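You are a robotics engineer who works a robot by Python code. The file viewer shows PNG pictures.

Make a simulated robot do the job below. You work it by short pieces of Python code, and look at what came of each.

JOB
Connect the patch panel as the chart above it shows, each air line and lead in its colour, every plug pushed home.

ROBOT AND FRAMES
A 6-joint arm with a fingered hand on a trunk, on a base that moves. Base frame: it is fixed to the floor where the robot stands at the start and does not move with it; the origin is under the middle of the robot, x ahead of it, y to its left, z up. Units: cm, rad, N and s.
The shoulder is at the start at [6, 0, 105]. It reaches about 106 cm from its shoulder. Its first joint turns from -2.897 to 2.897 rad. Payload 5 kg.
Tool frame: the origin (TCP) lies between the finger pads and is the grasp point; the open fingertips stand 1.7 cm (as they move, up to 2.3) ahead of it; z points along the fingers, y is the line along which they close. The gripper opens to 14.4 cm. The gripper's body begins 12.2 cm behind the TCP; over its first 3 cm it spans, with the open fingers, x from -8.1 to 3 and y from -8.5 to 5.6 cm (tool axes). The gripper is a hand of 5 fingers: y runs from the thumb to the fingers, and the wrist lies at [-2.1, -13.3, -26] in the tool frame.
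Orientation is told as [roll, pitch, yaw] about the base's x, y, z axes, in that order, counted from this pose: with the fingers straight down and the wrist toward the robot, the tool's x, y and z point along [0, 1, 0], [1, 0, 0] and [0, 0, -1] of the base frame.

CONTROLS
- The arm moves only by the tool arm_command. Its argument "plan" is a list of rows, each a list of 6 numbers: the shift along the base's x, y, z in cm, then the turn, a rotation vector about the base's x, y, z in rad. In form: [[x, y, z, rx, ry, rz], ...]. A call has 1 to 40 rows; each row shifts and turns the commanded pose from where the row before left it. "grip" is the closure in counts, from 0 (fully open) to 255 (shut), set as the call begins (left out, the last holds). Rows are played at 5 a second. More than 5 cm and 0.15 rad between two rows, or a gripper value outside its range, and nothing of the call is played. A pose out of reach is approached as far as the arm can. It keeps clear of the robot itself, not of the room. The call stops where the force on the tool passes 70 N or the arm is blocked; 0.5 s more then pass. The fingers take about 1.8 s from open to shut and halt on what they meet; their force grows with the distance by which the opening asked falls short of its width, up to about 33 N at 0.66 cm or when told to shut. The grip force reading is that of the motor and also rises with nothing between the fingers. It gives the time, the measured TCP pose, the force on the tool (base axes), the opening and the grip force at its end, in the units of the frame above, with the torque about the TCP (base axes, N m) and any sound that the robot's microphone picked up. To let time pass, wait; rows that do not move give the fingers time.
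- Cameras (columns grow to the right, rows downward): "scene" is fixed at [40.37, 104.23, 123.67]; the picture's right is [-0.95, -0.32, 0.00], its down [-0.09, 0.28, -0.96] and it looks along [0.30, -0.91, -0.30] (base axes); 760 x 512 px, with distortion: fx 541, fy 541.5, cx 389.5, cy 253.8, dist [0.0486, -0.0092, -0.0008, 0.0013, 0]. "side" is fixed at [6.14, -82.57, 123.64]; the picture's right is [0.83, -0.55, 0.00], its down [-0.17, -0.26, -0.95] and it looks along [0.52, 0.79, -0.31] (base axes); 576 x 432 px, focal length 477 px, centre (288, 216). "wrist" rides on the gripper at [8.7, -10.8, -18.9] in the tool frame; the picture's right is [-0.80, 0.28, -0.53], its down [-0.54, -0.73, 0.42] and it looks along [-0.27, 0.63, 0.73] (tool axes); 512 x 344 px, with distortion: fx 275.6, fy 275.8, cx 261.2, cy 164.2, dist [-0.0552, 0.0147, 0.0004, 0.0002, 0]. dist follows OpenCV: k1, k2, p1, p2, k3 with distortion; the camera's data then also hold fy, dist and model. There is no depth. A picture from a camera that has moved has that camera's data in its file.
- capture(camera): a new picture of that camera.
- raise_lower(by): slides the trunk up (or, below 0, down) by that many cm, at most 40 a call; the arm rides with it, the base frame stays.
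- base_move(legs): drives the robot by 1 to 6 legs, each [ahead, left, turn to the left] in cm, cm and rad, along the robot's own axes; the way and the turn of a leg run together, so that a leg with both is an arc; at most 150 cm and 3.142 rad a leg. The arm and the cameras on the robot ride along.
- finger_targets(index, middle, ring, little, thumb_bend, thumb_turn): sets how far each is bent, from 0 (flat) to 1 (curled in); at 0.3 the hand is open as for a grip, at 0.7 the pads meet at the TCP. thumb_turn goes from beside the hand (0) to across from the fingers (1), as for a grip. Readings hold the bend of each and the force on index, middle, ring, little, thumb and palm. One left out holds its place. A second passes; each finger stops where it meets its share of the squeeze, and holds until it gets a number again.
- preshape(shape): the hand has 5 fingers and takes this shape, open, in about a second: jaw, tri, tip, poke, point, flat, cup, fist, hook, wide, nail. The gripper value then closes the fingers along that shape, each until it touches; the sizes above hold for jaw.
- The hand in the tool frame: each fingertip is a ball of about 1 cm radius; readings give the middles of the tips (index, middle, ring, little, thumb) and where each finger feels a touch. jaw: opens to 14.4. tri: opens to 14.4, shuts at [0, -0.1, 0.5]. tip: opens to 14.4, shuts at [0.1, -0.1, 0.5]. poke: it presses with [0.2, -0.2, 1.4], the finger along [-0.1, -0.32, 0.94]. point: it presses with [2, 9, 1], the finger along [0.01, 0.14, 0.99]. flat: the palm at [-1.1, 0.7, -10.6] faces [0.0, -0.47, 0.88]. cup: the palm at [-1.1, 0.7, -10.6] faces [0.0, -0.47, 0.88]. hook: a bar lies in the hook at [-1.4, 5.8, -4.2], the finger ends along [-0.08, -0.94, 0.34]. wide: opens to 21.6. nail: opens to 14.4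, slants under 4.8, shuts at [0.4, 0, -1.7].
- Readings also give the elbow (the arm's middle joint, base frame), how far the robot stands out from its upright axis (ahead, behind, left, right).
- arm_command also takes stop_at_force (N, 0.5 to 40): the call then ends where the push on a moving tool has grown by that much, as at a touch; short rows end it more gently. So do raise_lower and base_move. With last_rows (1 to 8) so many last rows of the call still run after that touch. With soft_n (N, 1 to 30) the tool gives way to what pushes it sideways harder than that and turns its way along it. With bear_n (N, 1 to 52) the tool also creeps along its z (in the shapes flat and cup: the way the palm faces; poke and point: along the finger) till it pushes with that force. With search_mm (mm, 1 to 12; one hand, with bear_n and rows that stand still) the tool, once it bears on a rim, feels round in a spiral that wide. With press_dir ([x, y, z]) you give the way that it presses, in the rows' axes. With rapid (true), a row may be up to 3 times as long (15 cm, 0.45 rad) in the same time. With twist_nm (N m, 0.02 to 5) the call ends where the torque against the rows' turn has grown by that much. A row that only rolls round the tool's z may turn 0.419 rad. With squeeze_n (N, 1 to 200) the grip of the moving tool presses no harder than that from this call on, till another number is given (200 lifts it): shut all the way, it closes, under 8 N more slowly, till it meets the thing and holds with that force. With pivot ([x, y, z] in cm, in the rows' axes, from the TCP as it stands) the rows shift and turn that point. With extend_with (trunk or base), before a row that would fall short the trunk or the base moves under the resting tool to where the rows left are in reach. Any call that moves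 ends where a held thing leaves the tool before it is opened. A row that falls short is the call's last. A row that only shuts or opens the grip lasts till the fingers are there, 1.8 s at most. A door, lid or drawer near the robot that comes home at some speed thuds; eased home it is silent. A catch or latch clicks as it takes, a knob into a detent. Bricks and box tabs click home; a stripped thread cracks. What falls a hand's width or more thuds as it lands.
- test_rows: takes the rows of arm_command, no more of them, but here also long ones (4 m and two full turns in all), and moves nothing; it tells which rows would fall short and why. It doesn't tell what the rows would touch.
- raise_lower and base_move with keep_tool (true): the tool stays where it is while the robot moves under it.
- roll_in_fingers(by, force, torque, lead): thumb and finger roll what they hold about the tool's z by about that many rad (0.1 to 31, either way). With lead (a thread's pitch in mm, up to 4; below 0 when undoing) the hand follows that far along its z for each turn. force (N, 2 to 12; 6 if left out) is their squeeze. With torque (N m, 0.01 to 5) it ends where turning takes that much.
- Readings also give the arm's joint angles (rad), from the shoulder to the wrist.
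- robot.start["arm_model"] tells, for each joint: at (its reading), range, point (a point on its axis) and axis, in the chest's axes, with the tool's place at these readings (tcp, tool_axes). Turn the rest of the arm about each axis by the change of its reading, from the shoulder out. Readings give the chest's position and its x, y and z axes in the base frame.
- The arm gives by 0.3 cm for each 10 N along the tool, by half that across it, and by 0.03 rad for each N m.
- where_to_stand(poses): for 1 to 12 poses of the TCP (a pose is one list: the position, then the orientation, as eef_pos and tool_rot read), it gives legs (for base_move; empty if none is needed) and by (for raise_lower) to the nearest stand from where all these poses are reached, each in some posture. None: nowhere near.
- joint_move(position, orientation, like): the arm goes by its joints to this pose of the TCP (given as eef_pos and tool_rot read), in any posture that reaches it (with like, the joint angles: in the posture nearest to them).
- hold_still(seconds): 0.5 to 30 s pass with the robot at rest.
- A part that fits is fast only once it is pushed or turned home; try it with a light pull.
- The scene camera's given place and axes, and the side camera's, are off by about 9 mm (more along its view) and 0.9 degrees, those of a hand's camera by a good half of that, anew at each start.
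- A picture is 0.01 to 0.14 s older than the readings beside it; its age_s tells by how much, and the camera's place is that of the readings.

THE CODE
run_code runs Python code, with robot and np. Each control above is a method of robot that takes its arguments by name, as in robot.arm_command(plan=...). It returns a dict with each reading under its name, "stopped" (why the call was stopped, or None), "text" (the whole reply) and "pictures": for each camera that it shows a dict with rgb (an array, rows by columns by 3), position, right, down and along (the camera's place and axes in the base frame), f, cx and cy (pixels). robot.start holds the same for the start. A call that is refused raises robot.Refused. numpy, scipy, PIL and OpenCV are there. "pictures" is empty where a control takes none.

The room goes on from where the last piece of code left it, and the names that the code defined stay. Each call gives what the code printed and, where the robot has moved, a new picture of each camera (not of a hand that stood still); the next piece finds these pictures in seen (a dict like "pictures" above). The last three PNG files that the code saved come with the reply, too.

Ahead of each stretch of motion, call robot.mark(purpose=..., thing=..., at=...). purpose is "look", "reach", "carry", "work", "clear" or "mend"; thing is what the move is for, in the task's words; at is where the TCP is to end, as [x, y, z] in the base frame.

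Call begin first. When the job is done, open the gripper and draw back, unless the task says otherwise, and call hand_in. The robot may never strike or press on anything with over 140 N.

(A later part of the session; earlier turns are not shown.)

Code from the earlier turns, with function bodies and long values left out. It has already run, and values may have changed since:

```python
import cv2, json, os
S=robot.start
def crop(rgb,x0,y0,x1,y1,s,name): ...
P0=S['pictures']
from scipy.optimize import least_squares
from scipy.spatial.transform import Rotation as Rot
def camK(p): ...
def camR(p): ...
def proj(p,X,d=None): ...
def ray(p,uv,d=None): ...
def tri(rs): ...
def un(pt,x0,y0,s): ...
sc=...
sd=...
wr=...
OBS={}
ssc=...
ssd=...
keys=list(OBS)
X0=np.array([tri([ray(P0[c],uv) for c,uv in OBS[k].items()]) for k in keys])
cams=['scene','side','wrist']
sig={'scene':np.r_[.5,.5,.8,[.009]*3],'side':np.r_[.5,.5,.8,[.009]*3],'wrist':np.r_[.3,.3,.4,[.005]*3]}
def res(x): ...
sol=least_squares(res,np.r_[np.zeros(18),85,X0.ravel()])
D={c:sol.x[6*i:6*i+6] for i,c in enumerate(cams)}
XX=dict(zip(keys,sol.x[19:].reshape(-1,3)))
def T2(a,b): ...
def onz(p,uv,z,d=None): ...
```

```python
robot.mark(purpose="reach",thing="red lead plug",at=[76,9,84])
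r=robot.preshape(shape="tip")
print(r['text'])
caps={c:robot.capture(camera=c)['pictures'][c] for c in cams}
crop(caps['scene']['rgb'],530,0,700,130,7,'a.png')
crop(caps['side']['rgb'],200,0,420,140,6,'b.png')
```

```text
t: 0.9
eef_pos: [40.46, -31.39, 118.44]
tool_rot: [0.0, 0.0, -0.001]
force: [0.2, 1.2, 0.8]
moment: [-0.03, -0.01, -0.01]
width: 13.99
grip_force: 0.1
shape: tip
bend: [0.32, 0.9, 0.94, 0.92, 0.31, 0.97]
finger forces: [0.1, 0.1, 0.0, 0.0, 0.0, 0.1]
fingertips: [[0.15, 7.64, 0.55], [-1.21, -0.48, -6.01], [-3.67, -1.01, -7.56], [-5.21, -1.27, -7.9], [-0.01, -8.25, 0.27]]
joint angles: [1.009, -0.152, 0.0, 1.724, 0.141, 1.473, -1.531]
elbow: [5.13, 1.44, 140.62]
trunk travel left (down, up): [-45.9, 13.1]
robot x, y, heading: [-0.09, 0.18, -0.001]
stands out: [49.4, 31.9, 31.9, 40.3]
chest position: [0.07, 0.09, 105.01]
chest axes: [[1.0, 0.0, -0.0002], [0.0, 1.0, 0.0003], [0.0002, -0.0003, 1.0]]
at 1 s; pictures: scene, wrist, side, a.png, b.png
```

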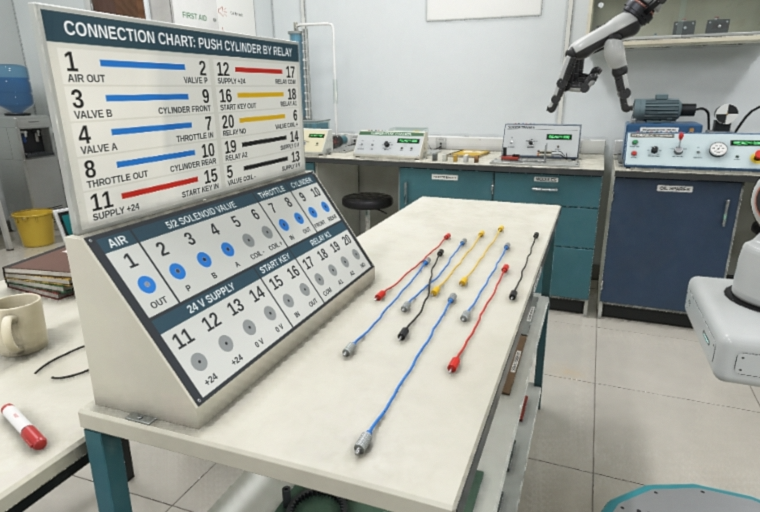

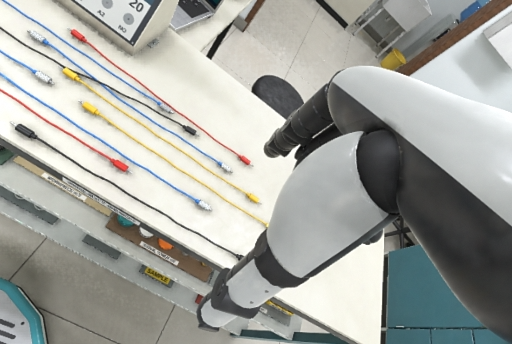

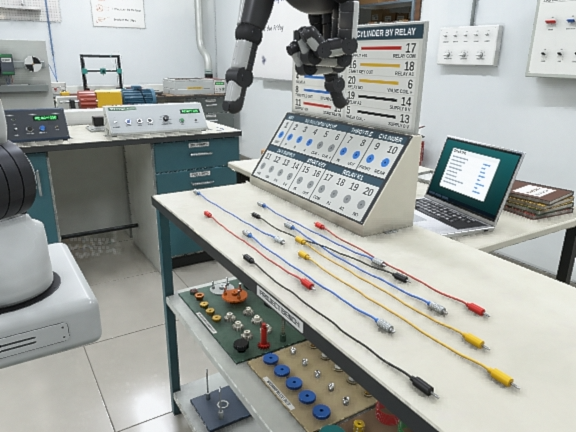

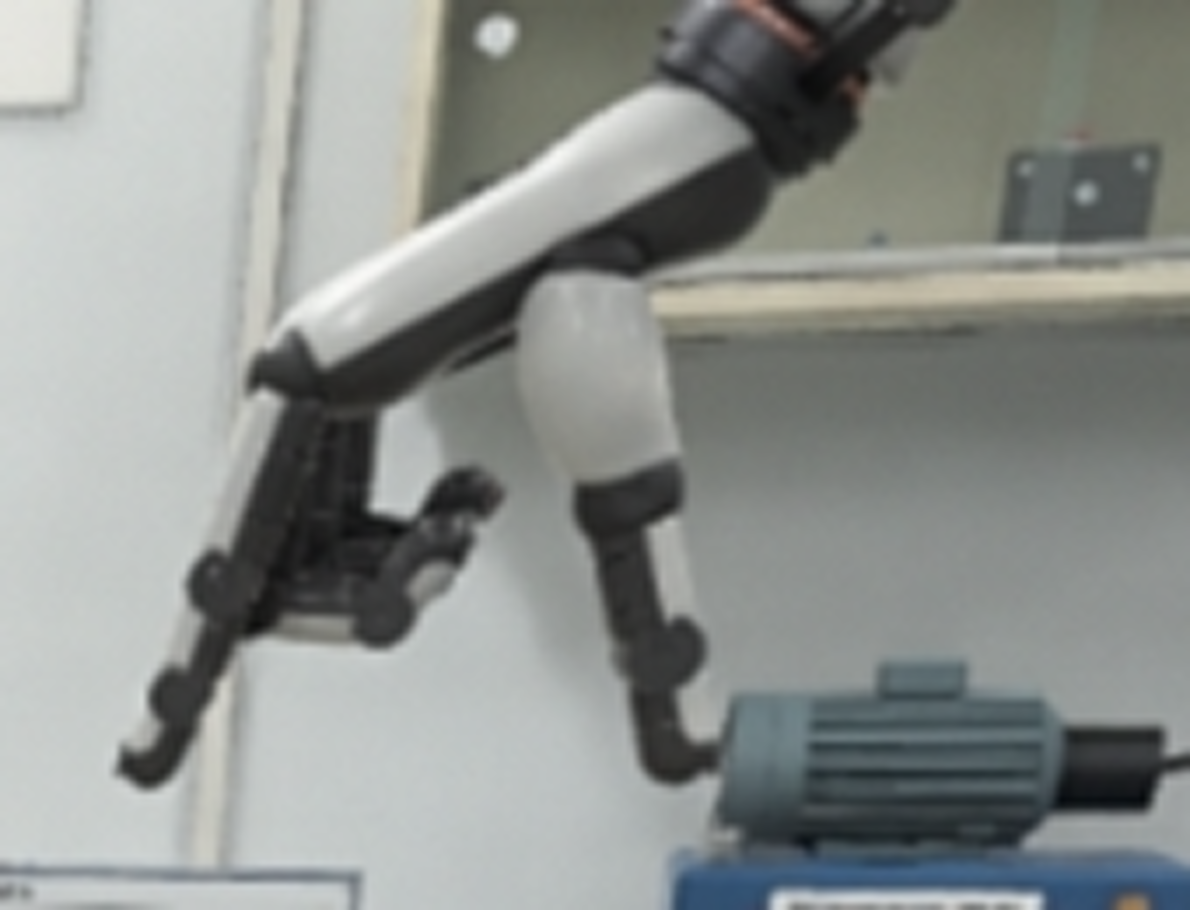

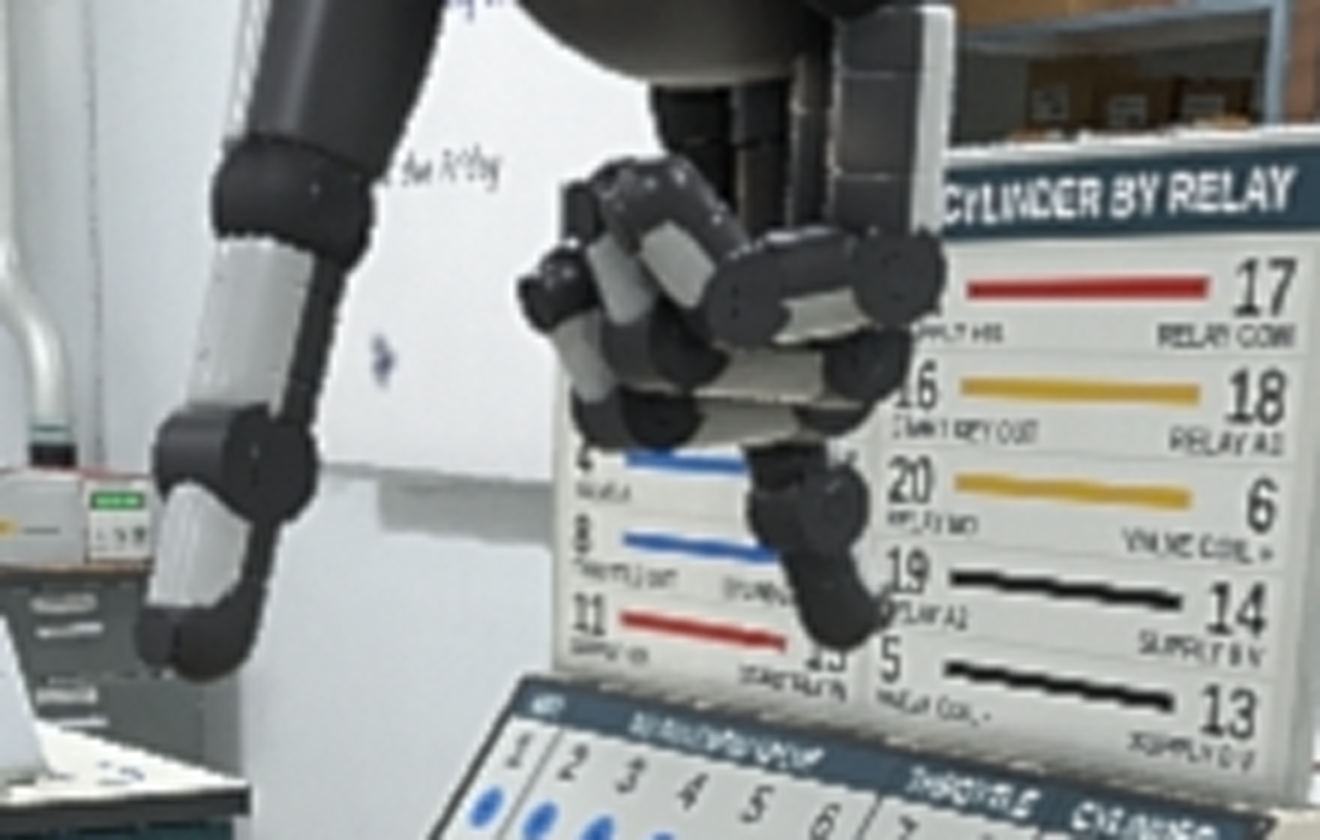

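```python
R0=np.array([[0,1,0],[1,0,0],[0,0,-1.]]).T
def Rof(rpy): return Rot.from_euler('xyz',rpy).as_matrix()@R0
def rpy_of(R): return Rot.from_matrix(R@R0.T).as_euler('xyz')
p0=np.array(r['eef_pos']);Rt=Rof(r['tool_rot'])
def on_xtool(c,uv,x):
    C,v=ray(caps[c],uv,D[c]);C=(C-p0)@Rt;v=v[0]@Rt
    return C+v*(x-C[0])/v[0]
for nm,pt,x in [('idx tip',(150,760),.15),('idx DIP',(178,695),1.2),('idx PIP',(215,582),1.5),('idx MCP',(285,370),2),('mid DIP',(385,615),-.5),('mid tip',(450,505),-1.2),('th tip',(668,755),0),('th IP',(665,655),1),('th MCP',(628,500),1.5),('th base',(590,290),2),('back',(460,200),2),('wrist back',(660,70),0),('wrist front',(800,175),0),('cam',(905,45),8.7)]:
    print(nm,on_xtool('scene',un(pt,530,0,7),x))
for nm,pt,x in [('lit PIP',(898,283),-7.0),('lit DIP',(745,300),-6.6),('ring PIP',(870,370),-4.8),('ring DIP',(685,350),-4.7),('mid DIP',(660,415),-2.3),('idx tip',(838,610),.15),('th tip',(200,630),0),('th IP',(268,468),-.5)]:
    print(nm,on_xtool('side',un(pt,200,0,6),x))
AM=S['arm_model'];JI=[0,1,3,4,5,6]
ax=np.array(AM['axis'])[JI];ax/=np.linalg.norm(ax,axis=1,keepdims=True);pt_=np.array(AM['point'])[JI];q_at=np.array(AM['at'])[JI];rng=np.array(AM['range'])[JI]
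tcp0=np.array(AM['tcp']);Rtool0=np.array(AM['tool_axes']).T
def fk(q,full=False):
    R=np.eye(3);t=np.zeros(3);A=[];Pp=[]
    for i in range(6):
        A.append(R@ax[i]);Pp.append(R@pt_[i]+t)
        Ri=Rot.from_rotvec(ax[i]*(q[i]-q_at[i])).as_matrix()
        t=t+R@(pt_[i]-Ri@pt_[i]);R=R@Ri
    p=R@tcp0+t
    return (p,R@Rtool0,np.array(A),np.array(Pp)) if full else (p,R@Rtool0)
def ik(p,R,q0,chest,head=0,it=60):
    Rc=Rot.from_rotvec([0,0,head]).as_matrix()
    p=Rc.T@(np.array(p)-chest);R=Rc.T@R;q=np.array(q0,float)
    for _ in range(it):
        pp,RR,A,Pp=fk(q,True)
        e=np.r_[(p-pp)/30,Rot.from_matrix(R@RR.T).as_rotvec()]
        if np.linalg.norm(e)<1e-4:break
        J=np.vstack([np.cross(A,pp-Pp).T/30,A.T])
        dq=J.T@np.linalg.solve(J@J.T+1e-3*np.eye(6),e)
        q=np.clip(q+dq*min(1,.3/np.abs(dq).max()),rng[:,0],rng[:,1])
    return q,np.linalg.norm(e)
def grasp_R(a,u,t,mirror=False):
    a=np.array(a,float);a/=np.linalg.norm(a);u=np.array(u,float);u=u-a*(u@a);u/=np.linalg.norm(u)
    z=a*np.sin(t)-u*np.cos(t);x=a*np.cos(t)+u*np.sin(t)
    if mirror:x=-x
    return np.array([x,np.cross(z,x),z]).T
# panel fit
G=np.array([[1,(i%10),(i//10)] for i in range(20)],float)
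co=np.linalg.lstsq(G,np.array([XX[i+1] for i in range(20)]),rcond=None)[0]
print(co,np.linalg.norm(co[1:],axis=1))
e_r=co[1]/np.linalg.norm(co[1]);e_u=-co[2]/np.linalg.norm(co[2]);n_in=np.cross(e_u,e_r);print(e_r,e_u,n_in,np.degrees(np.arcsin(e_u[2])))
rad=np.radians
for chest in ([12,0,105],[12,20,110],[12,30,112]):
    print('chest',chest)
    for nm,p,R in [('R1L n',XX['R1L'],grasp_R([0,1,0],[0,0,1],rad(45))),('ins11 n',XX[11],grasp_R(n_in,e_u,rad(45))),('ins20 n',XX[20],grasp_R(n_in,e_u,rad(45))),('ins1 n',XX[1],grasp_R(n_in,e_u*.93-e_r*.37,rad(45))),('ins10 n',XX[10],grasp_R(n_in,e_u*.93-e_r*.37,rad(45))),('R1R n',XX['R1R'],grasp_R([0,-1,0],[0,0,1],rad(45))),('Y2R n',XX['Y2R'],grasp_R([0,-1,0],[0,0,1],rad(45))),('R2R n',XX['R2R'],grasp_R([0,-1,0],[0,0,1],rad(45))),('R1R m',XX['R1R'],grasp_R([0,-1,0],[0,0,1],rad(50),True)),('K2R m',XX['K2R'],grasp_R([0,-1,0],[0,0,1],rad(50),True)),('ins15 m',XX[15],grasp_R(n_in,e_u,rad(50),True)),('ins2 m',XX[2],grasp_R(n_in,e_u,rad(50),True)),('ins10 m',XX[10],grasp_R(n_in,e_u,rad(50),True))]:
        sols=[]
        for q0 in ([0,.5,1.5,0,1,-1.5],[0,.5,1.5,1,1,-1.5],[0,.5,1.5,-1,1,0],[0,.5,1.5,0,-1,1.5],[0,.5,1.5,0,1,1.5],[0,.5,1.5,1.5,-1,0],[0,.5,1.5,-1.5,-1,0]):
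            q,e=ik(p,R,q0,np.array(chest,float))
            if e<1e-3 and not any(np.abs(q-s).max()<.05 for s in sols): sols.append(q)
        print(' ',nm,*sols)
```

```text
idx tip [0.15 7.94 0.53]
idx DIP [ 1.2   7.19 -1.54]
idx PIP [ 1.5   6.36 -5.01]
idx MCP [  2.     4.86 -11.26]
mid DIP [-0.5   1.15 -3.94]
mid tip [-1.2  -0.43 -7.24]
th tip [ 0.   -7.69  0.37]
th IP [ 1.   -7.17 -2.66]
th MCP [ 1.5  -5.52 -7.23]
th base [  2.    -3.68 -13.24]
back [  2.     0.3  -15.93]
wrist back [  0.    -4.92 -19.43]
wrist front [  0.    -9.16 -16.33]
cam [  8.7  -10.73 -18.77]
lit PIP [-7.    2.69 -6.16]
lit DIP [-6.6  -0.5  -5.82]
ring PIP [-4.8   3.95 -4.62]
ring DIP [-4.7  -0.41 -4.96]
mid DIP [-2.3   0.78 -3.74]
idx tip [0.15 7.46 0.44]
th tip [ 0.   -8.18  0.18]
th IP [-0.5  -6.92 -2.77]
[[92.09 52.58 98.91]
 [-0.14 -5.56  0.  ]
 [-6.9   0.2  -9.79]] [ 5.56 11.98]
[-0.02 -1.    0.  ] [ 0.58 -0.02  0.82] [ 0.82 -0.02 -0.58] 54.829474757538804
chest [12, 0, 105]
  R1L n [ 0.23  0.54  2.06  1.48  0.9  -1.69] [ 0.23  0.54  2.06 -1.19 -0.9   1.93]
  ins11 n
  ins20 n [-0.26  0.64  1.44 -1.13  1.44  1.82] [-0.26  0.64  1.44  2.84 -1.44 -0.5 ]
  ins1 n
  ins10 n [-0.33  0.74  1.16 -1.48  1.65  1.5 ] [-0.33  0.74  1.16  2.65 -1.65 -0.65]
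  R1R n [ 0.27  1.14  0.94 -1.48  2.06  2.62]
  Y2R n [ 0.52  0.93  1.33  2.72 -1.67  0.69] [ 0.52  0.93  1.33 -1.44  1.67  2.82]
  R2R n
  R1R m [ 0.45  0.53  2.04 -2.66  0.59  1.5 ] [ 0.45  0.53  2.03  0.79 -0.59 -1.34]
  K2R m [ 0.99  0.32  2.41 -0.1  -0.73 -0.78]
  ins15 m [-0.27  0.69  1.34  0.52  0.96 -2.08] [-0.27  0.69  1.34 -2.11 -0.96  1.57]
  ins2 m
  ins10 m [ 0.16  0.78  0.95  0.24  1.57 -2.4 ] [ 0.16  0.78  0.95 -1.98 -1.57  1.67]
chest [12, 20, 110]
  R1L n [ 0.6   0.8   1.75  1.06  1.13 -1.7 ] [ 0.6   0.8   1.75 -1.47 -1.13  2.06]
  ins11 n [-0.65  1.34  0.33 -1.38  2.2   1.49]
  ins20 n [ 0.06  0.65  1.55 -1.13  1.09  1.81] [ 0.06  0.65  1.55  2.6  -1.09 -0.74]
  ins1 n
  ins10 n [-0.02  0.68  1.38 -1.45  1.24  1.65] [-0.02  0.68  1.38  2.38 -1.24 -0.8 ]
  R1R n
  Y2R n
  R2R n [ 0.31  0.77  1.81  2.75 -1.55  0.98]
  R1R m [ 0.76  0.85  1.6   0.18 -0.39 -1.07]
  K2R m [ 1.2   0.74  1.81 -0.58 -0.61 -0.5 ]
  ins15 m [ 0.04  0.7   1.47  0.56  1.1  -2.49] [ 0.04  0.7   1.47 -1.99 -1.1   1.25]
  ins2 m [-0.2   0.87  0.93  0.33  1.24 -2.03] [-0.2   0.87  0.93 -2.12 -1.24  1.79]
  ins10 m [ 0.43  1.11  0.5   0.06  1.93 -2.69] [ 0.43  1.11  0.5  -1.83 -1.93  1.7 ]
chest [12, 30, 112]
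  R1L n [ 0.74  0.96  1.49  0.86  1.26 -1.65] [ 0.74  0.96  1.49 -1.58 -1.26  2.19]
  ins11 n [-0.54  1.    0.99 -1.15  1.72  1.84]
  ins20 n [ 0.23  0.72  1.5  -1.12  0.96  1.75] [ 0.23  0.72  1.5   2.53 -0.96 -0.88]
  ins1 n
  ins10 n [ 0.14  0.72  1.37 -1.45  1.08  1.67] [ 0.14  0.72  1.37  2.27 -1.08 -0.89]
  R1R n
  Y2R n
  R2R n [ 0.48  0.88  1.66  2.62 -1.49  0.86]
  R1R m [ 0.87  1.05  1.25 -0.27 -0.24 -0.76]
  K2R m [ 1.26  0.97  1.42 -0.93 -0.53 -0.2 ]
  ins15 m [ 0.2   0.76  1.42  0.5   1.21 -2.64] [ 0.2   0.76  1.42 -1.98 -1.21  1.17]
  ins2 m [-0.05  0.83  1.04  0.37  1.28 -2.22] [-0.05  0.83  1.04 -2.06 -1.28  1.63]
  ins10 m
at 1 s; pictures: none, as the robot has not moved
```

```python
UP=np.array([0,0,1.])
def rollu(deg): # up-direction of the hand at the panel, rolled to the left by deg
    return e_u*np.cos(rad(deg))-e_r*np.sin(rad(deg))
def ikneg(p,R,chest):
    best=None
    for q0 in ([.3,.6,1.6,0,-1,-1],[0,.7,1.4,2,-1,-.7],[0,.7,1.4,-2,-1,1.3],[.3,.6,1.6,-1.2,-1,2]):
        q,e=ik(p,R,q0,np.array(chest,float))
        if e<1e-3 and q[4]<0: return q
    return None
for chest in ([12,10,112],[12,18,112],[12,26,112],[12,36,115]):
    print('chest',chest)
    for k in ['R1R','K1R','Y2R','K2R','R2R','B3R']:
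        print('  ',k,ikneg(XX[k],grasp_R([0,-1,0],UP,rad(50),True),chest))
    for k in [13,15,17,20,2,7,10]:
        print('   m',k,ikneg(XX[k]-2*n_in,grasp_R(n_in,e_u,rad(50),True),chest))
    for k in ['R1L','Y2L','K2L','R2L','B3L']:
        print('  ',k,ikneg(XX[k],grasp_R([0,1,0],UP,rad(45)),chest))
    for k,ro in [(11,10),(12,10),(14,10),(16,10),(1,22),(3,22),(5,22),(8,22)]:
        print('   n',k,ikneg(XX[k]-2*n_in,grasp_R(n_in,rollu(ro),rad(45)),chest))
```

```text
chest [12, 10, 112]
   R1R [ 0.62  0.77  1.83  0.46 -0.58 -1.14]
   K1R [ 0.35  0.64  2.13  0.82 -0.82 -1.14]
   Y2R [ 0.98  0.79  1.8  -0.19 -0.57 -0.75]
   K2R [ 1.12  0.65  2.11 -0.25 -0.78 -0.71]
   R2R None
   B3R [-0.44  0.53  2.4   1.68 -1.14 -1.05]
   m 13 [-0.3   0.74  1.42 -2.05 -0.85  1.43]
   m 15 [-0.12  0.68  1.53 -1.99 -0.94  1.27]
   m 17 [ 0.06  0.66  1.56 -1.97 -1.07  1.18]
   m 20 [ 0.33  0.74  1.43 -1.98 -1.31  1.13]
   m 2 [-0.34  0.92  0.86 -2.2  -1.15  1.91]
   m 7 [ 0.06  0.74  1.16 -2.03 -1.33  1.53]
   m 10 [ 0.3   0.84  1.   -1.96 -1.59  1.49]
   R1L [ 0.43  0.76  1.91 -1.27 -1.02  1.88]
   Y2L [ 0.84  0.71  2.03 -1.52 -1.21  1.84]
   K2L [ 0.98  0.59  2.34 -1.54 -1.2   1.61]
   R2L None
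   B3L [-0.67  0.63  2.24  0.1  -0.81  1.28]
   n 11 None
   n 12 None
   n 14 None
   n 16 [-0.5   0.84  1.32  2.81 -1.58 -0.29]
   n 1 None
   n 3 None
   n 5 None
   n 8 [-0.35  0.76  1.26  2.6  -1.59 -0.55]
chest [12, 18, 112]
   R1R [ 0.74  0.86  1.64  0.25 -0.46 -1.08]
   K1R [ 0.51  0.68  2.02  0.61 -0.72 -1.12]
   Y2R [ 1.05  0.91  1.54 -0.5  -0.45 -0.55]
   K2R [ 1.19  0.76  1.87 -0.48 -0.67 -0.57]
   R2R [ 0.58  0.47  2.56  0.52 -1.08 -0.84]
   B3R [-0.2   0.5   2.47  1.4  -1.1  -0.99]
   m 13 [-0.17  0.69  1.5  -2.   -0.91  1.32]
   m 15 [ 0.01  0.67  1.55 -1.98 -1.04  1.21]
   m 17 [ 0.19  0.69  1.51 -1.98 -1.18  1.15]
   m 20 [ 0.45  0.82  1.28 -1.98 -1.45  1.15]
   m 2 [-0.23  0.83  1.02 -2.14 -1.16  1.76]
   m 7 [ 0.18  0.77  1.11 -1.99 -1.45  1.5 ]
   m 10 [ 0.41  0.96  0.79 -1.9  -1.77  1.55]
   R1L [ 0.57  0.83  1.77 -1.42 -1.1   1.99]
   Y2L [ 0.94  0.81  1.82 -1.63 -1.32  1.98]
   K2L [ 1.09  0.67  2.13 -1.67 -1.29  1.76]
   R2L None
   B3L [-0.49  0.58  2.36 -0.07 -0.91  1.34]
   n 11 None
   n 12 None
   n 14 [-0.54  0.89  1.23  2.86 -1.65 -0.27]
   n 16 [-0.39  0.75  1.48  2.69 -1.44 -0.36]
   n 1 None
   n 3 None
   n 5 [-0.47  0.89  1.04  2.73 -1.77 -0.49]
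   n 8 [-0.23  0.7   1.38  2.5  -1.44 -0.62]
chest [12, 26, 112]
   R1R [ 0.83  0.98  1.4  -0.04 -0.31 -0.93]
   K1R [ 0.65  0.75  1.87  0.41 -0.61 -1.09]
   Y2R [ 1.11  1.08  1.21 -0.98 -0.36 -0.13]
   K2R [ 1.24  0.89  1.59 -0.76 -0.57 -0.36]
   R2R [ 0.79  0.51  2.42  0.27 -0.97 -0.85]
   B3R [ 0.05  0.49  2.48  1.11 -1.07 -0.96]
   m 13 [-0.04  0.67  1.53 -1.98 -1.    1.23]
   m 15 [ 0.14  0.68  1.52 -1.98 -1.14  1.16]
   m 17 [ 0.32  0.74  1.42 -1.98 -1.31  1.14]
   m 20 [ 0.55  0.94  1.07 -1.96 -1.62  1.21]
   m 2 [-0.11  0.78  1.1  -2.08 -1.22  1.65]
   m 7 [ 0.29  0.84  0.99 -1.96 -1.59  1.5 ]
   m 10 None
   R1L [ 0.69  0.91  1.59 -1.54 -1.21  2.12]
   Y2L [ 1.02  0.92  1.56 -1.69 -1.44  2.13]
   K2L [ 1.16  0.77  1.9  -1.75 -1.4   1.91]
   R2L [ 0.51  0.53  2.54 -1.01 -1.11  1.42]
   B3L [-0.26  0.55  2.45 -0.28 -0.99  1.38]
   n 11 None
   n 12 None
   n 14 [-0.43  0.78  1.41  2.74 -1.49 -0.34]
   n 16 [-0.26  0.69  1.59  2.57 -1.3  -0.43]
   n 1 None
   n 3 [-0.5   0.96  0.93  2.78 -1.85 -0.48]
   n 5 [-0.36  0.78  1.23  2.61 -1.6  -0.55]
   n 8 [-0.11  0.66  1.44  2.4  -1.3  -0.7 ]
chest [12, 36, 115]
   R1R [ 0.93  1.26  0.94 -0.91 -0.16 -0.19]
   K1R [ 0.79  0.93  1.61  0.14 -0.5  -0.99]
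   Y2R None
   K2R [ 1.29  1.18  1.1  -1.2  -0.5   0.06]
   R2R [ 0.96  0.69  2.17  0.02 -0.88 -0.8 ]
   B3R [ 0.36  0.62  2.39  0.76 -1.07 -0.89]
   m 13 [ 0.13  0.73  1.52 -1.96 -1.09  1.11]
   m 15 [ 0.3   0.78  1.43 -1.98 -1.25  1.09]
   m 17 [ 0.46  0.89  1.24 -1.99 -1.44  1.12]
   m 20 [ 0.66  1.24  0.58 -1.88 -1.9   1.36]
   m 2 [ 0.03  0.79  1.16 -2.03 -1.27  1.5 ]
   m 7 [ 0.42  1.02  0.75 -1.91 -1.76  1.52]
   m 10 None
   R1L [ 0.81  1.12  1.26 -1.62 -1.35  2.27]
   Y2L [ 1.1   1.19  1.12 -1.71 -1.63  2.33]
   K2L [ 1.23  0.99  1.53 -1.79 -1.55  2.07]
   R2L [ 0.77  0.68  2.34 -1.3  -1.14  1.49]
   B3L [ 0.06  0.65  2.44 -0.54 -1.1   1.37]
   n 11 [-0.52  0.92  1.24  2.82 -1.59 -0.27]
   n 12 [-0.44  0.85  1.38  2.73 -1.48 -0.31]
   n 14 [-0.28  0.75  1.56  2.56 -1.29 -0.39]
   n 16 [-0.09  0.7   1.66  2.4  -1.12 -0.49]
   n 1 [-0.51  1.02  0.89  2.78 -1.84 -0.45]
   n 3 [-0.37  0.84  1.21  2.61 -1.59 -0.52]
   n 5 [-0.21  0.74  1.38  2.45 -1.39 -0.6 ]
   n 8 [ 0.05  0.69  1.46  2.25 -1.12 -0.77]
at 1 s; pictures: none, as the robot has not moved
```

```python
ST={}
LOG=[]   # pictures with poses, for calibration
def upd(r):
    if 'eef_pos' in r:
        ST['r']=r;ST['p']=np.array(r['eef_pos'],float);ST['R']=Rof(r['tool_rot'])
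        ST['q']=np.array(r['joint angles'])[JI];ST['chest']=np.array(r['chest position'],float)
        ca=np.array(r['chest axes']);ST['head']=np.arctan2(ca[0][1],ca[0][0])
    return r
def brief(r):
    print('t',r['t'],'p',r['eef_pos'],'rot',r['tool_rot'],'F',r['force'],'w',r['width'],'ff',r['finger forces'],'stop',r['stopped'])
    known=('t:','eef_pos','tool_rot','force:','moment','width','grip_force','shape','bend','finger forces','fingertips','joint angles','elbow','trunk travel','robot x','stands out','chest')
    for l in r['text'].split('\n'):
        if l.strip() and not l.startswith(known): print('   >',l)
def snap(cs=('scene','side','wrist'),tag=''):
    out={c:robot.capture(camera=c)['pictures'][c] for c in cs}
    out.update(p=ST['p'].copy(),R=ST['R'].copy(),tag=tag,tips=np.array(ST['r']['fingertips']));LOG.append(out);return out
upd(r)
LOG.append(dict(P0,p=np.array(S['eef_pos']),R=Rof(S['tool_rot']),tag='start'))
robot.mark(purpose="reach",thing="red lead plug",at=[76,9,84])
r=upd(robot.base_move(legs=[[11,34,0]]));brief(r)
r=upd(robot.raise_lower(by=8));print(r['text'])
c=snap(tag='stand')
```

```text
t 3.3 p [51.47, 2.34, 118.37] rot [0.0, 0.0, 0.0] F [-0.6, -1.0, 0.7] w 13.99 ff [0.0, 0.0, 0.0, 0.0, 0.0, 0.0] stop None
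t: 4.8
eef_pos: [51.52, 2.39, 126.32]
tool_rot: [0.002, 0.0, 0.0]
force: [0.9, 0.0, 0.0]
moment: [0.02, 0.01, 0.03]
width: 13.99
grip_force: 0.1
shape: tip
bend: [0.32, 0.93, 0.95, 0.96, 0.32, 0.97]
finger forces: [0.1, 0.0, 0.0, 0.0, 0.0, 0.0]
fingertips: [[0.01, 7.53, 0.57], [-1.29, -0.51, -6.72], [-3.56, -1.04, -7.76], [-5.05, -1.22, -8.71], [-0.01, -8.25, 0.27]]
joint angles: [1.009, -0.15, 0.0, 1.723, 0.141, 1.475, -1.531]
elbow: [16.4, 35.1, 148.62]
trunk travel left (down, up): [-53.9, 5.1]
robot x, y, heading: [11.14, 33.63, 0.0]
stands out: [49.4, 31.9, 31.9, 40.3]
chest position: [11.12, 33.8, 112.81]
chest axes: [[1.0, 0.0, -0.0002], [0.0, 1.0, 0.0003], [0.0002, -0.0003, 1.0]]
at 5 s; pictures: scene, wrist, side
```

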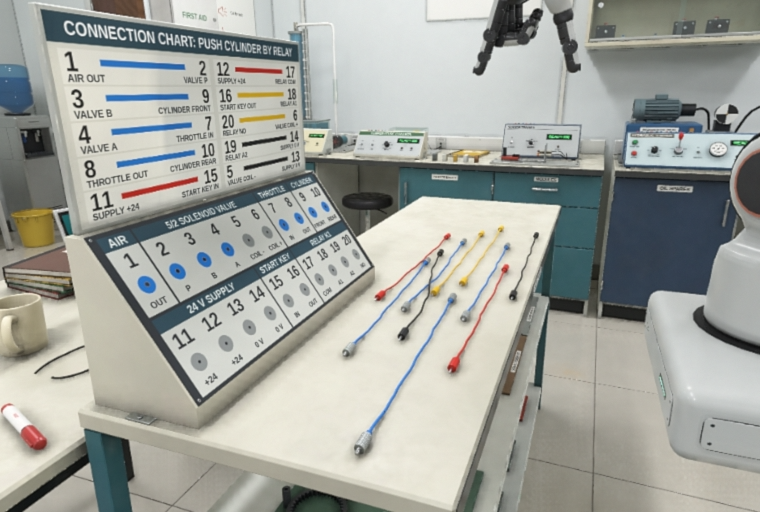

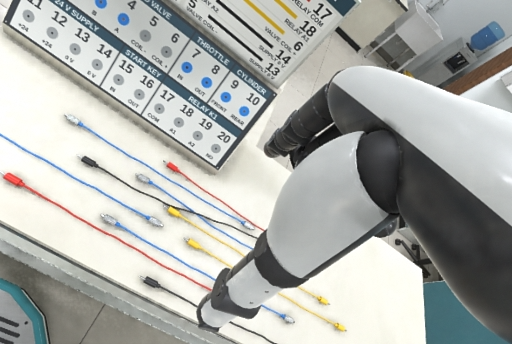

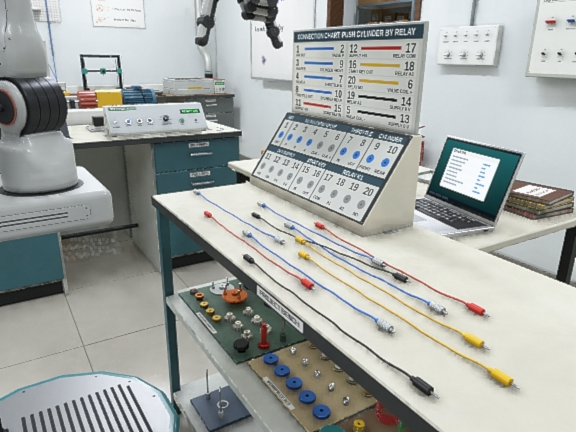

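```python
from scipy.ndimage import map_coordinates, gaussian_filter1d
PAN=dict(o=co[0].copy(),R=None,pc=5.56,pr=11.98)
e_u=e_u-e_r*(e_u@e_r);e_u/=np.linalg.norm(e_u);n_in=np.cross(e_u,e_r)
PAN['R']=np.array([e_r,e_u,-n_in]).T
def sock(i,pan=None):
    pan=pan or PAN
    return pan['o']+pan['R'][:,0]*pan['pc']*((i-1)%10)-pan['R'][:,1]*pan['pr']*((i-1)//10)
def sample(rgb,uv):
    return np.stack([map_coordinates(rgb[...,k].astype(float),[uv[:,1],uv[:,0]],order=1,mode='nearest') for k in range(3)],-1)
def find_sock(pic,cam,i,r0=1.3,search=1.0):
    c=sock(i);er,eu=PAN['R'][:,0],PAN['R'][:,1];rgb=pic['rgb'];H,W=rgb.shape[:2]
    Cc=np.array(pic['position']);dv=c-Cc
    if dv@np.array(pic['along'])<0.55*np.linalg.norm(dv): return None
    if dv@n_in<0.22*np.linalg.norm(dv): return None
    ang=np.linspace(0,2*np.pi,48,endpoint=False);dirs=np.c_[np.cos(ang),np.sin(ang)]
    def px(ab): return proj(pic,c+ab[:,:1]*er+ab[:,1:]*eu,D[cam])
    u0=px(np.zeros((1,2)))[0]
    if not(6<u0[0]<W-6 and 6<u0[1]<H-6): return None
    best=None
    for a in np.arange(-search,search+.01,.15):
        for b in np.arange(-search,search+.01,.15):
            o=np.array([a,b]);gi=sample(rgb,px(o+dirs[::2]*(r0-.3)))[:,0];go=sample(rgb,px(o+dirs[::2]*(r0+.3)))[:,0]
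            s=np.clip(go-gi,-20,45).mean()
            if best is None or s>best[0]:best=(s,o)
    o=best[1]
    if best[0]<18:return None
    for it in range(2):
        rs=np.arange(r0-.5,r0+.5,.02);pts=[]
        for d_ in dirs:
            uv=px(o+rs[:,None]*d_)
            if uv[:,0].min()<1 or uv[:,1].min()<1 or uv[:,0].max()>W-2 or uv[:,1].max()>H-2:continue
            g=sample(rgb,uv)[:,0];lo=g[:8].mean();hi=g[-8:].mean()
            if hi-lo<22:continue
            k=np.argmax(g>(lo+hi)/2);pts.append(o+rs[k]*d_)
        if len(pts)<30:return None
        pts=np.array(pts)
        f=least_squares(lambda x:np.linalg.norm(pts-x[:2],axis=1)-x[2],[*o,r0],loss='soft_l1',f_scale=.04)
        o=f.x[:2]
    err=np.abs(f.fun)
    if (err<.1).sum()<28 or abs(f.x[2]-r0)>.2:return None
    return px(o[None])[0],o,f.x[2]
SOBS=[]  # (log index, cam, socket, uv)
def add_socks(li,cs,search=1.0,show=True):
    for cam in cs:
        got=[]
        for i in range(1,21):
            f=find_sock(LOG[li][cam],cam,i,search=search)
            if f is not None: SOBS.append((li,cam,i,f[0]));got.append((i,*np.round(f[1],2),round(f[2],2)))
        if show: print(li,cam,' '.join('%d:(%.2f,%.2f,r%.2f)'%g for g in got))
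add_socks(0,cams);add_socks(1,cams)
```

```text
0 scene 1:(-0.01,-0.03,r1.24) 2:(-0.01,-0.02,r1.24) 3:(-0.02,-0.02,r1.24) 4:(-0.01,-0.02,r1.23) 5:(-0.02,-0.02,r1.26) 6:(-0.02,-0.03,r1.26) 7:(-0.03,-0.03,r1.24) 8:(-0.06,-0.02,r1.24) 9:(-0.07,-0.04,r1.24) 10:(-0.07,-0.04,r1.25) 11:(-0.05,-0.02,r1.25) 12:(-0.05,-0.02,r1.25) 13:(-0.04,-0.02,r1.24) 14:(-0.04,-0.02,r1.25) 15:(-0.05,-0.02,r1.25) 16:(-0.05,-0.03,r1.25) 17:(-0.08,-0.00,r1.25) 18:(-0.08,-0.01,r1.25) 19:(-0.08,-0.01,r1.25) 20:(-0.07,-0.02,r1.25)
0 side 1:(-0.02,-0.02,r1.25) 2:(-0.01,-0.02,r1.24) 3:(-0.00,-0.05,r1.24) 4:(0.00,-0.07,r1.22) 5:(0.03,-0.06,r1.25) 6:(0.04,-0.02,r1.27) 7:(-0.04,0.00,r1.22) 8:(0.01,-0.05,r1.22) 9:(-0.03,-0.05,r1.23) 10:(-0.01,-0.03,r1.22) 11:(0.04,0.00,r1.23) 12:(0.05,0.00,r1.23) 13:(0.04,0.01,r1.24) 14:(0.07,-0.02,r1.24) 15:(0.04,-0.01,r1.24) 16:(0.02,-0.02,r1.24) 17:(-0.02,-0.02,r1.24) 18:(-0.00,-0.04,r1.24) 19:(-0.00,-0.03,r1.23) 20:(-0.01,-0.03,r1.24)
0 wrist 20:(-0.00,-0.07,r1.25)
1 scene 1:(-0.01,-0.03,r1.24) 2:(-0.01,-0.02,r1.24) 3:(-0.01,-0.02,r1.24) 4:(-0.01,-0.01,r1.23) 5:(-0.02,-0.01,r1.26) 6:(-0.01,-0.02,r1.25) 7:(-0.03,-0.03,r1.24) 8:(-0.05,-0.02,r1.24) 9:(-0.07,-0.04,r1.24) 10:(-0.06,-0.03,r1.24) 11:(-0.05,-0.03,r1.25) 12:(-0.05,-0.02,r1.25) 13:(-0.04,-0.02,r1.24) 14:(-0.04,-0.02,r1.25) 15:(-0.05,-0.02,r1.25) 16:(-0.05,-0.03,r1.25) 17:(-0.09,-0.00,r1.25) 18:(-0.08,-0.01,r1.25) 19:(-0.08,-0.02,r1.25) 20:(-0.08,-0.03,r1.25)
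1 side 1:(-0.01,-0.02,r1.25) 2:(-0.01,-0.03,r1.24) 3:(-0.01,-0.03,r1.24) 4:(0.01,-0.07,r1.22) 5:(0.03,-0.06,r1.25) 6:(0.05,-0.02,r1.27) 7:(-0.04,0.00,r1.22) 8:(-0.02,-0.03,r1.22) 9:(-0.03,-0.04,r1.23) 10:(0.00,-0.03,r1.22) 11:(0.04,0.01,r1.23) 12:(0.05,-0.00,r1.23) 13:(0.04,0.01,r1.24) 14:(0.08,-0.01,r1.25) 15:(0.04,-0.00,r1.24) 16:(0.03,-0.03,r1.24) 17:(-0.02,-0.02,r1.24) 18:(-0.00,-0.04,r1.24) 19:(0.00,-0.03,r1.24) 20:(-0.01,-0.03,r1.24)
1 wrist 4:(-0.24,0.17,r1.25) 5:(-0.26,0.15,r1.26) 6:(-0.27,0.14,r1.26) 7:(-0.30,0.12,r1.24) 8:(-0.29,0.09,r1.26) 9:(-0.30,0.08,r1.25) 10:(-0.31,0.06,r1.24) 11:(-0.26,0.24,r1.25) 12:(-0.27,0.22,r1.24) 13:(-0.28,0.19,r1.25) 14:(-0.29,0.19,r1.24) 15:(-0.32,0.17,r1.26) 16:(-0.31,0.14,r1.26) 17:(-0.33,0.12,r1.24) 18:(-0.34,0.10,r1.26) 19:(-0.33,0.08,r1.25) 20:(-0.35,0.06,r1.25)
at 5 s; pictures: none, as the robot has not moved
```

```python
POBS=[(0,c_,k,uv) for k in keys if isinstance(k,str) for c_,uv in OBS[k].items()]  # plug centres at the start
TOBS=[]  # (log index, cam, point in tool frame, uv)
PK=[k for k in keys if isinstance(k,str)]
ZP=[83.1]
def calibrate(show=True):
    global e_r,e_u,n_in
    lis=sorted({li for li,c_,_,_ in SOBS+POBS if c_=='wrist'});nl=len(lis);R_=PAN['R'].copy()
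    grp={}
    for li,c_,i,uv in SOBS:
        if c_!='wrist' and li>1: continue
        grp.setdefault((li,c_),[]).append((i,uv))
    pg={}
    for li,c_,k,uv in POBS: pg.setdefault((li,c_),[]).append((PK.index(k),uv))
    def unpack(x):
        d={c_:x[6*i:6*i+6] for i,c_ in enumerate(cams)}
        pan=dict(o=x[18:21],R=Rot.from_rotvec(x[21:24]).as_matrix()@R_,pc=x[24],pr=x[25])
        return d,pan,x[26],x[27:67].reshape(-1,2),x[67:].reshape(-1,6)
    def res(x):
        d,pan,zp,xy,dl=unpack(x);r=[]
        dd=lambda li,c_: d[c_]+(dl[lis.index(li)] if c_=='wrist' else 0)
        for (li,c_),o in grp.items():
            r.append(((proj(LOG[li][c_],np.array([sock(i,pan) for i,_ in o]),dd(li,c_))-np.array([u for _,u in o]))/.15).ravel())
        for (li,c_),o in pg.items():
            r.append(((proj(LOG[li][c_],np.array([[*xy[j],zp] for j,_ in o]),dd(li,c_))-np.array([u for _,u in o]))/.5).ravel())
        for li,c_,pt,uv in TOBS:
            r.append((proj(LOG[li][c_],LOG[li]['p']+LOG[li]['R']@pt,dd(li,c_))[0]-uv)/.7)
        for c_ in cams:r.append(d[c_]/sig[c_])
        r.append((dl/np.r_[[.04]*3,[.001]*3]).ravel())
        r.append([pan['R'][2,0]/.001])
        return np.concatenate(r)
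    x0=np.r_[np.concatenate([D[c_] for c_ in cams]),PAN['o'],0,0,0,PAN['pc'],PAN['pr'],ZP[0],np.array([XX[k][:2] for k in PK]).ravel(),np.zeros(6*nl)]
    s=least_squares(res,x0,loss='soft_l1',f_scale=2,x_scale='jac',max_nfev=25)
    d,pan,zp,xy,dl=unpack(s.x);D.update(d);PAN.update(pan);ZP[0]=zp
    for j,k in enumerate(PK):XX[k]=np.r_[xy[j],zp]
    e_r,e_u,n_in=PAN['R'][:,0],PAN['R'][:,1],-PAN['R'][:,2]
    if show:
        cov=np.linalg.inv(s.jac.T@s.jac);sdv=np.sqrt(np.diag(cov))
        print('cost',round(s.cost,1),len(s.fun));print(s.x[:18].reshape(3,6)*[1,1,1,57,57,57]);print('sd',sdv[12:21]*[1,1,1,57,57,57,1,1,1])
        print('pan',PAN['o'],round(PAN['pc'],3),round(PAN['pr'],3),np.round(n_in*100,1),'zp',round(zp,2),'dl max',np.abs(dl).max(0)*[1,1,1,57,57,57])
calibrate()
for k in PK:print(k,XX[k],end='; ')
PC=np.array([0.05,-0.1,0.5])  # pinch centre in the tool frame
def hand_pts(w=2.6):
    h=w/2+1;P_=[]
    def seg(a,b,r,n=4):
        for s in np.linspace(0,1,n):P_.append([*(np.array(a)*(1-s)+np.array(b)*s),r])
    seg((.1,h,.5),(.8,h+1.1,-1.6),1,3);seg((.8,h+1.1,-1.6),(1.3,4.8,-4.9),1);seg((1.3,4.8,-4.9),(2,4.7,-11.2),1.1)
    seg((0,-h,.4),(.3,-h-1.4,-2.4),1,3);seg((.3,-h-1.4,-2.4),(1,-4.6,-7),1.2);seg((1,-4.6,-7),(1,-4,-13),2)
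    for a,b,m in [((-1.4,4.6,-3.9),(-1.3,1,-3.9),(-1.4,4.7,-11)),((-3.8,4.1,-4.6),(-3.7,0,-4.9),(-4,4.5,-11.2)),((-6,3,-6.1),(-5.7,-.3,-5.8),(-7,3.5,-11.8))]:
        seg(a,b,1);seg(a,m,1.1)
    seg((-6,3,-12.5),(-4.5,-5,-17),2.2);seg((1,3,-12.5),(0,-5,-17),2.2);seg((-2.1,-7,-18),(-2.1,-13.3,-26),4.5)
    P_.append([9.1,-11.7,-20,3.0])
    return np.array(P_)
ZT=[82.4]
def clearance(p,R,w=2.6,skip_tips=False):
    Hh=hand_pts(w)
    if skip_tips:Hh=np.delete(Hh,[0,11],0)
    X=p+Hh[:,:3]@R.T;rr=Hh[:,3]
    tab=np.where(X[:,0]>44,X[:,2]-ZT[0],50)-rr
    L=(X-PAN['o'])@PAN['R'];fw=np.cross(UP,e_r);xf=(X-PAN['o'])@fw
    side=np.maximum(-4.2-L[:,0],L[:,0]-54.3)
    pan=np.maximum.reduce([L[:,2],-9.55-xf,X[:,2]-(PAN['o'][2]+6.6),side])-rr
    ch=np.maximum.reduce([5.8-xf,X[:,2]-(PAN['o'][2]+33),side])-rr
    return np.array([tab.min(),pan.min(),ch.min()]),(tab.argmin(),pan.argmin(),ch.argmin())
def slerp(Ra,Rb,s):return Rot.from_rotvec(s*Rot.from_matrix(Rb@Ra.T).as_rotvec()).as_matrix()@Ra
def mix(A,B,s):return (A[0]*(1-s)+B[0]*s,slerp(A[1],B[1],s))
def make_path(wps,start=None,v=3.5,w=.11,jv=.2,smooth=3,q0=None,ease=True):
    W=[start or (ST['p'].copy(),ST['R'].copy())]+[(np.array(p,float),R) for p,R in wps]
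    for _ in range(smooth if len(W)>2 else 0):
        N=[W[0]]
        for i in range(len(W)-1):
            if i>0:N.append(mix(W[i],W[i+1],.25))
            if i<len(W)-2:N.append(mix(W[i],W[i+1],.75))
        W=N+[W[-1]]
    F=[W[0]]
    for A,B in zip(W,W[1:]):
        n=int(max(np.linalg.norm(B[0]-A[0])/1.,np.linalg.norm(Rot.from_matrix(B[1]@A[1].T).as_rotvec())/.03))+1
        F+=[mix(A,B,(k+1)/n) for k in range(n)]
    q=ST['q'] if q0 is None else q0;Q=[];E=[]
    for p,R in F:
        q,e=ik(p,R,q,ST['chest'],ST['head'],25);Q.append(q);E.append(e)
    Q=np.array(Q)
    dt=[max(np.linalg.norm(B[0]-A[0])/v,np.linalg.norm(Rot.from_matrix(B[1]@A[1].T).as_rotvec())/w,np.abs(Q[i+1]-Q[i]).max()/jv,1e-6) for i,(A,B) in enumerate(zip(F,F[1:]))]
    T=np.r_[0,np.cumsum(dt)];n=int(np.ceil(T[-1]));wt=np.ones(n)
    if ease and T[-1]>1.2:
        n=int(np.ceil(T[-1]+1));wt=np.ones(n);wt[0]=.6;wt[-1]=.4
    ts=np.cumsum(wt)/wt.sum()*T[-1];out=[F[0]]
    for t_ in ts:
        i=min(np.searchsorted(T,t_,side='right')-1,len(F)-2);out.append(mix(F[i],F[i+1],min(1,(t_-T[i])/dt[i])))
    rows=[[*(B[0]-A[0]),*Rot.from_matrix(B[1]@A[1].T).as_rotvec()] for A,B in zip(out,out[1:])]
    return dict(rows=[[round(float(x),4) for x in r_] for r_ in rows],poses=out,Q=Q,err=max(E),end=out[-1])
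def report(pl,w=2.6):
    cl=np.array([clearance(p,R,w)[0] for p,R in pl['poses']]);Q=pl['Q']
    print('rows',len(pl['rows']),'ikerr %.4f'%pl['err'],'clear(table,panel,chart)',cl.min(0),'\n qmin',Q.min(0),'qmax',Q.max(0),'end',Q[-1])
def pinch_pose(c,R):return (np.array(c)-R@PC,R)
q=onz(P0['wrist'],[un(p,0,20,8) for p in [(548,70),(578,90),(668,147),(695,168)]],ZP[0],D['wrist']);print(q)
q=onz(c['wrist'],[(163,161),(178,172)],ZP[0],D['wrist']);print(q)
crop(c['wrist']['rgb'],50,100,250,260,6,'a.png')
for off,ro in [(0,0),(10,0),(10,8),(15,8),(8,12)]:
    a=np.array([np.sin(rad(off)),np.cos(rad(off)),0]);u=UP*np.cos(rad(ro))-np.cross(a,UP)*np.sin(rad(ro))
    print(off,ro,clearance(*pinch_pose(XX['R1L']+[0,0,.3],grasp_R(a,u,rad(44))),skip_tips=True))
```

```text
cost 24.6 333
[[-1.11  0.54 -0.77 -0.08 -0.63 -0.06]
 [ 0.15 -0.38  1.14 -0.36 -0.06 -0.67]
 [ 0.2   0.55 -0.32 -0.1   0.41 -0.39]]
sd [0.28 0.37 0.33 0.17 0.15 0.13 0.44 0.4  0.34]
pan [92.59 53.09 98.75] 5.598 12.055 [ 81.8  -2.1 -57.5] zp 82.87 dl max [0.   0.01 0.01 0.01 0.01 0.05]
R1L [76.49  9.45 82.87]; R1R [ 73.94 -39.    82.87]; B1L [73.19 33.09 82.87]; B1R [ 73.3  -15.53  82.87]; B2L [69.81 13.38 82.87]; B2R [ 68.53 -35.14  82.87]; K1L [66.69 24.77 82.87]; K1R [ 72.01 -23.17  82.87]; Y1L [66.48  3.59 82.87]; Y1R [ 65.41 -44.86  82.87]; Y2L [62.19 -4.02 82.87]; Y2R [ 60.99 -52.51  82.87]; B3L [62.17 54.59 82.87]; B3R [62.34  5.93 82.87]; B4L [58.1  14.22 82.87]; B4R [ 56.89 -34.61  82.87]; R2L [56.15 32.53 82.87]; R2R [ 54.85 -15.87  82.87]; K2L [51.1   0.51 82.87]; K2R [ 50.55 -47.96  82.87]; [[76.41 11.6  82.87]
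 [76.43 10.71 82.87]
 [76.6   8.1  82.87]
 [76.53  7.22 82.87]]
[[76.5  11.86 82.87]
 [76.11  7.35 82.87]]
0 0 (array([ 0.22, -0.46, 14.67]), (np.int64(40), np.int64(24), np.int64(27)))
10 0 (array([ 0.22,  0.3 , 15.27]), (np.int64(40), np.int64(24), np.int64(6)))
10 8 (array([ 0.28,  0.79, 15.97]), (np.int64(39), np.int64(24), np.int64(6)))
15 8 (array([ 0.28,  1.14, 16.29]), (np.int64(39), np.int64(24), np.int64(6)))
8 12 (array([ 0.26,  0.99, 16.04]), (np.int64(39), np.int64(24), np.int64(24)))
at 5 s; pictures: a.png
```

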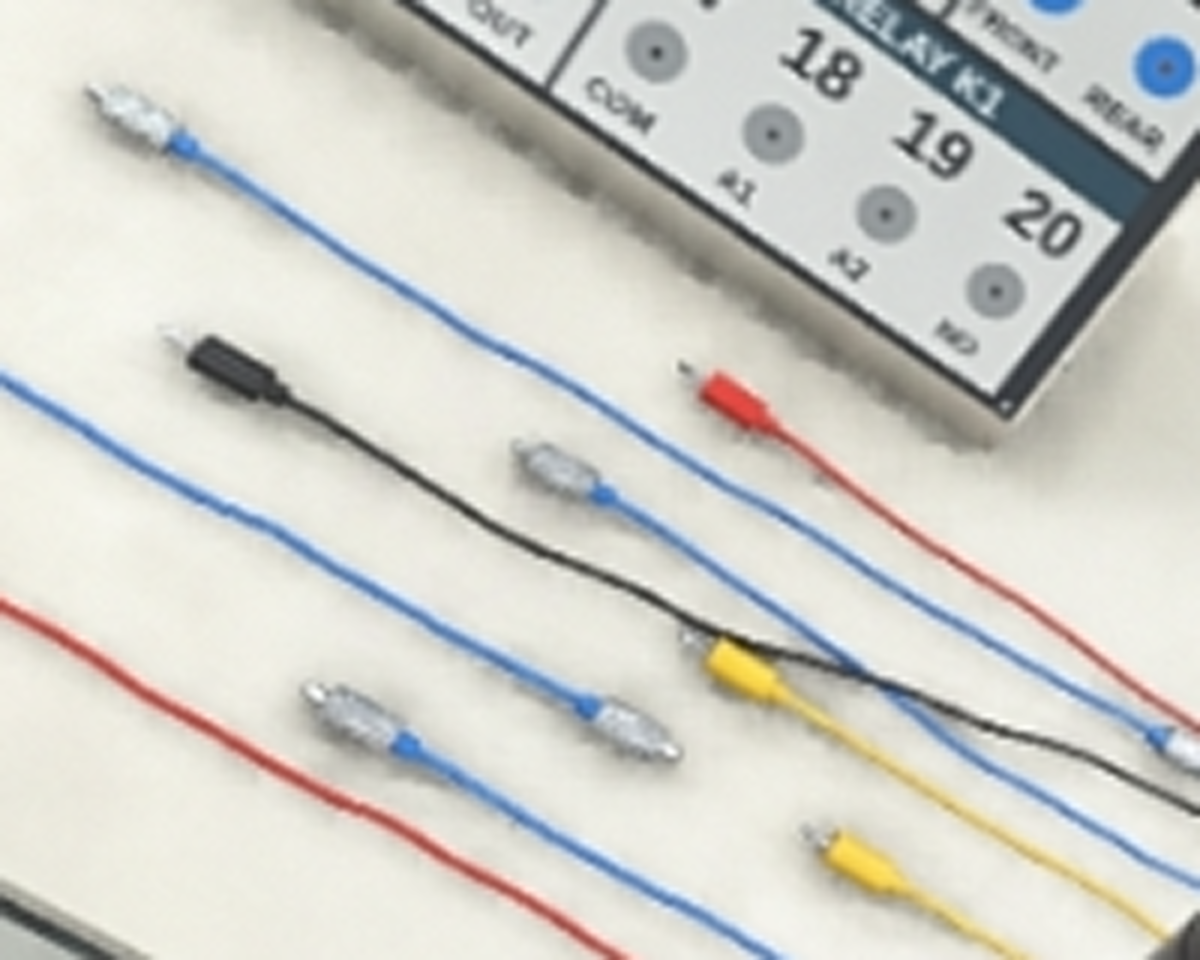

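```python
ZT[0]=ZP[0]-.7
def table_R(phi,t,mirror=False,ro=0):
    # phi: azimuth of the pin (deg); ro: lean of the hand toward the thumb side (deg)
    a=np.array([np.cos(rad(phi)),np.sin(rad(phi)),0]);R=grasp_R(a,UP,rad(t),mirror)
    u=UP*np.cos(rad(ro))-R[:,1]*np.sin(rad(ro))
    return grasp_R(a,u,rad(t),mirror)
Rg=table_R(79,44,ro=5)
pre=pinch_pose(XX['R1L']+[-7,0,17],Rg)
qg=ikneg(*pre,ST['chest']);print(ST['q'],qg)
for s in np.linspace(0,1,11):
    p,R=fk(ST['q']*(1-s)+qg*s);print(round(s,1),p+ST['chest'],clearance(p+ST['chest'],R,14)[0])
```

```text
[ 1.01 -0.15  1.72  0.14  1.48 -1.53] [ 0.88  0.52  1.81 -1.53 -1.28  2.24]
0.0 [ 51.52   2.45 126.21] [42.53 40.5  35.5 ]
0.1 [ 49.78  -5.62 121.8 ] [37.28 38.9  37.  ]
0.2 [ 49.12 -13.28 119.36] [35.15 38.53 38.11]
0.3 [ 50.36 -19.88 118.46] [34.27 38.16 37.44]
0.4 [ 53.91 -24.53 118.33] [32.68 36.48 34.35]
0.5 [ 59.5  -26.28 117.99] [31.07 32.54 29.18]
0.6 [ 66.03 -24.43 116.53] [28.81 26.97 24.72]
0.7 [ 71.79 -18.91 113.52] [25.59 20.61 19.08]
0.8 [ 74.96 -10.45 109.18] [21.72 14.74 14.2 ]
0.9 [ 74.28  -0.51 104.37] [18.15 11.42 14.23]
1.0 [ 69.48   9.06 100.2 ] [16.05 11.55 18.08]
at 5 s; pictures: none, as the robot has not moved
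```

```python
def q7(q):return [float(x) for x in (q[0],q[1],0,q[2],q[3],q[4],q[5])]
robot.mark(purpose="reach",thing="red lead plug",at=[76.5,9.1,83.5])
r=upd(robot.joint_move(position=[float(x) for x in pre[0]],orientation=[float(x) for x in rpy_of(pre[1])],like=q7(qg)));print(r['text'])
print(pre[0],rpy_of(pre[1]))
c=snap(tag='preR1L');add_socks(len(LOG)-1,['wrist']);calibrate();print(XX['R1L'])
```

```text
t: 12.2
eef_pos: [69.45, 9.15, 100.27]
tool_rot: [0.768, -0.09, -0.189]
force: [0.9, -0.6, -0.5]
moment: [-0.04, -0.01, 0.02]
width: 13.99
grip_force: 0.0
shape: tip
bend: [0.32, 0.93, 0.95, 0.96, 0.32, 0.97]
finger forces: [0.1, 0.0, 0.0, 0.1, 0.0, 0.1]
fingertips: [[0.01, 7.53, 0.57], [-1.29, -0.51, -6.72], [-3.56, -1.04, -7.76], [-5.05, -1.22, -8.71], [-0.01, -8.25, 0.27]]
joint angles: [0.878, 0.518, 0.0, 1.815, -1.525, -1.278, 2.232]
elbow: [30.85, 17.9, 141.52]
trunk travel left (down, up): [-53.9, 5.1]
robot x, y, heading: [11.14, 33.63, 0.0]
stands out: [67.5, 31.9, 31.9, 47.3]
chest position: [11.06, 33.66, 112.93]
chest axes: [[1.0, 0.0, -0.0007], [0.0, 1.0, 0.0007], [0.0007, -0.0007, 1.0]]
[ 69.48   9.06 100.2 ] [ 0.77 -0.09 -0.19]
2 wrist 1:(0.06,0.36,r1.27) 2:(0.09,0.35,r1.27) 3:(0.13,0.36,r1.26) 4:(0.18,0.35,r1.26) 5:(0.19,0.35,r1.28) 6:(0.24,0.34,r1.29) 7:(0.26,0.34,r1.27) 8:(0.29,0.33,r1.27) 9:(0.32,0.33,r1.27) 11:(0.04,0.27,r1.27) 12:(0.08,0.27,r1.27) 13:(0.12,0.26,r1.27) 14:(0.15,0.26,r1.27) 15:(0.18,0.26,r1.29) 16:(0.23,0.26,r1.29) 17:(0.24,0.26,r1.27) 18:(0.28,0.25,r1.28)
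cost 27.1 373
[[-0.65  0.49 -0.21 -0.09 -0.63 -0.07]
 [ 0.16 -0.12  0.72 -0.37 -0.03 -0.66]
 [ 0.42  1.09 -0.21 -0.09  0.44 -0.39]]
sd [0.18 0.21 0.26 0.11 0.09 0.08 0.34 0.16 0.16]
pan [92.28 52.47 98.62] 5.59 12.044 [ 81.8  -2.1 -57.5] zp 82.78 dl max [0.01 0.02 0.01 0.02 0.02 0.04]
[76.17  8.9  82.78]
at 12 s; pictures: scene, wrist, side
```

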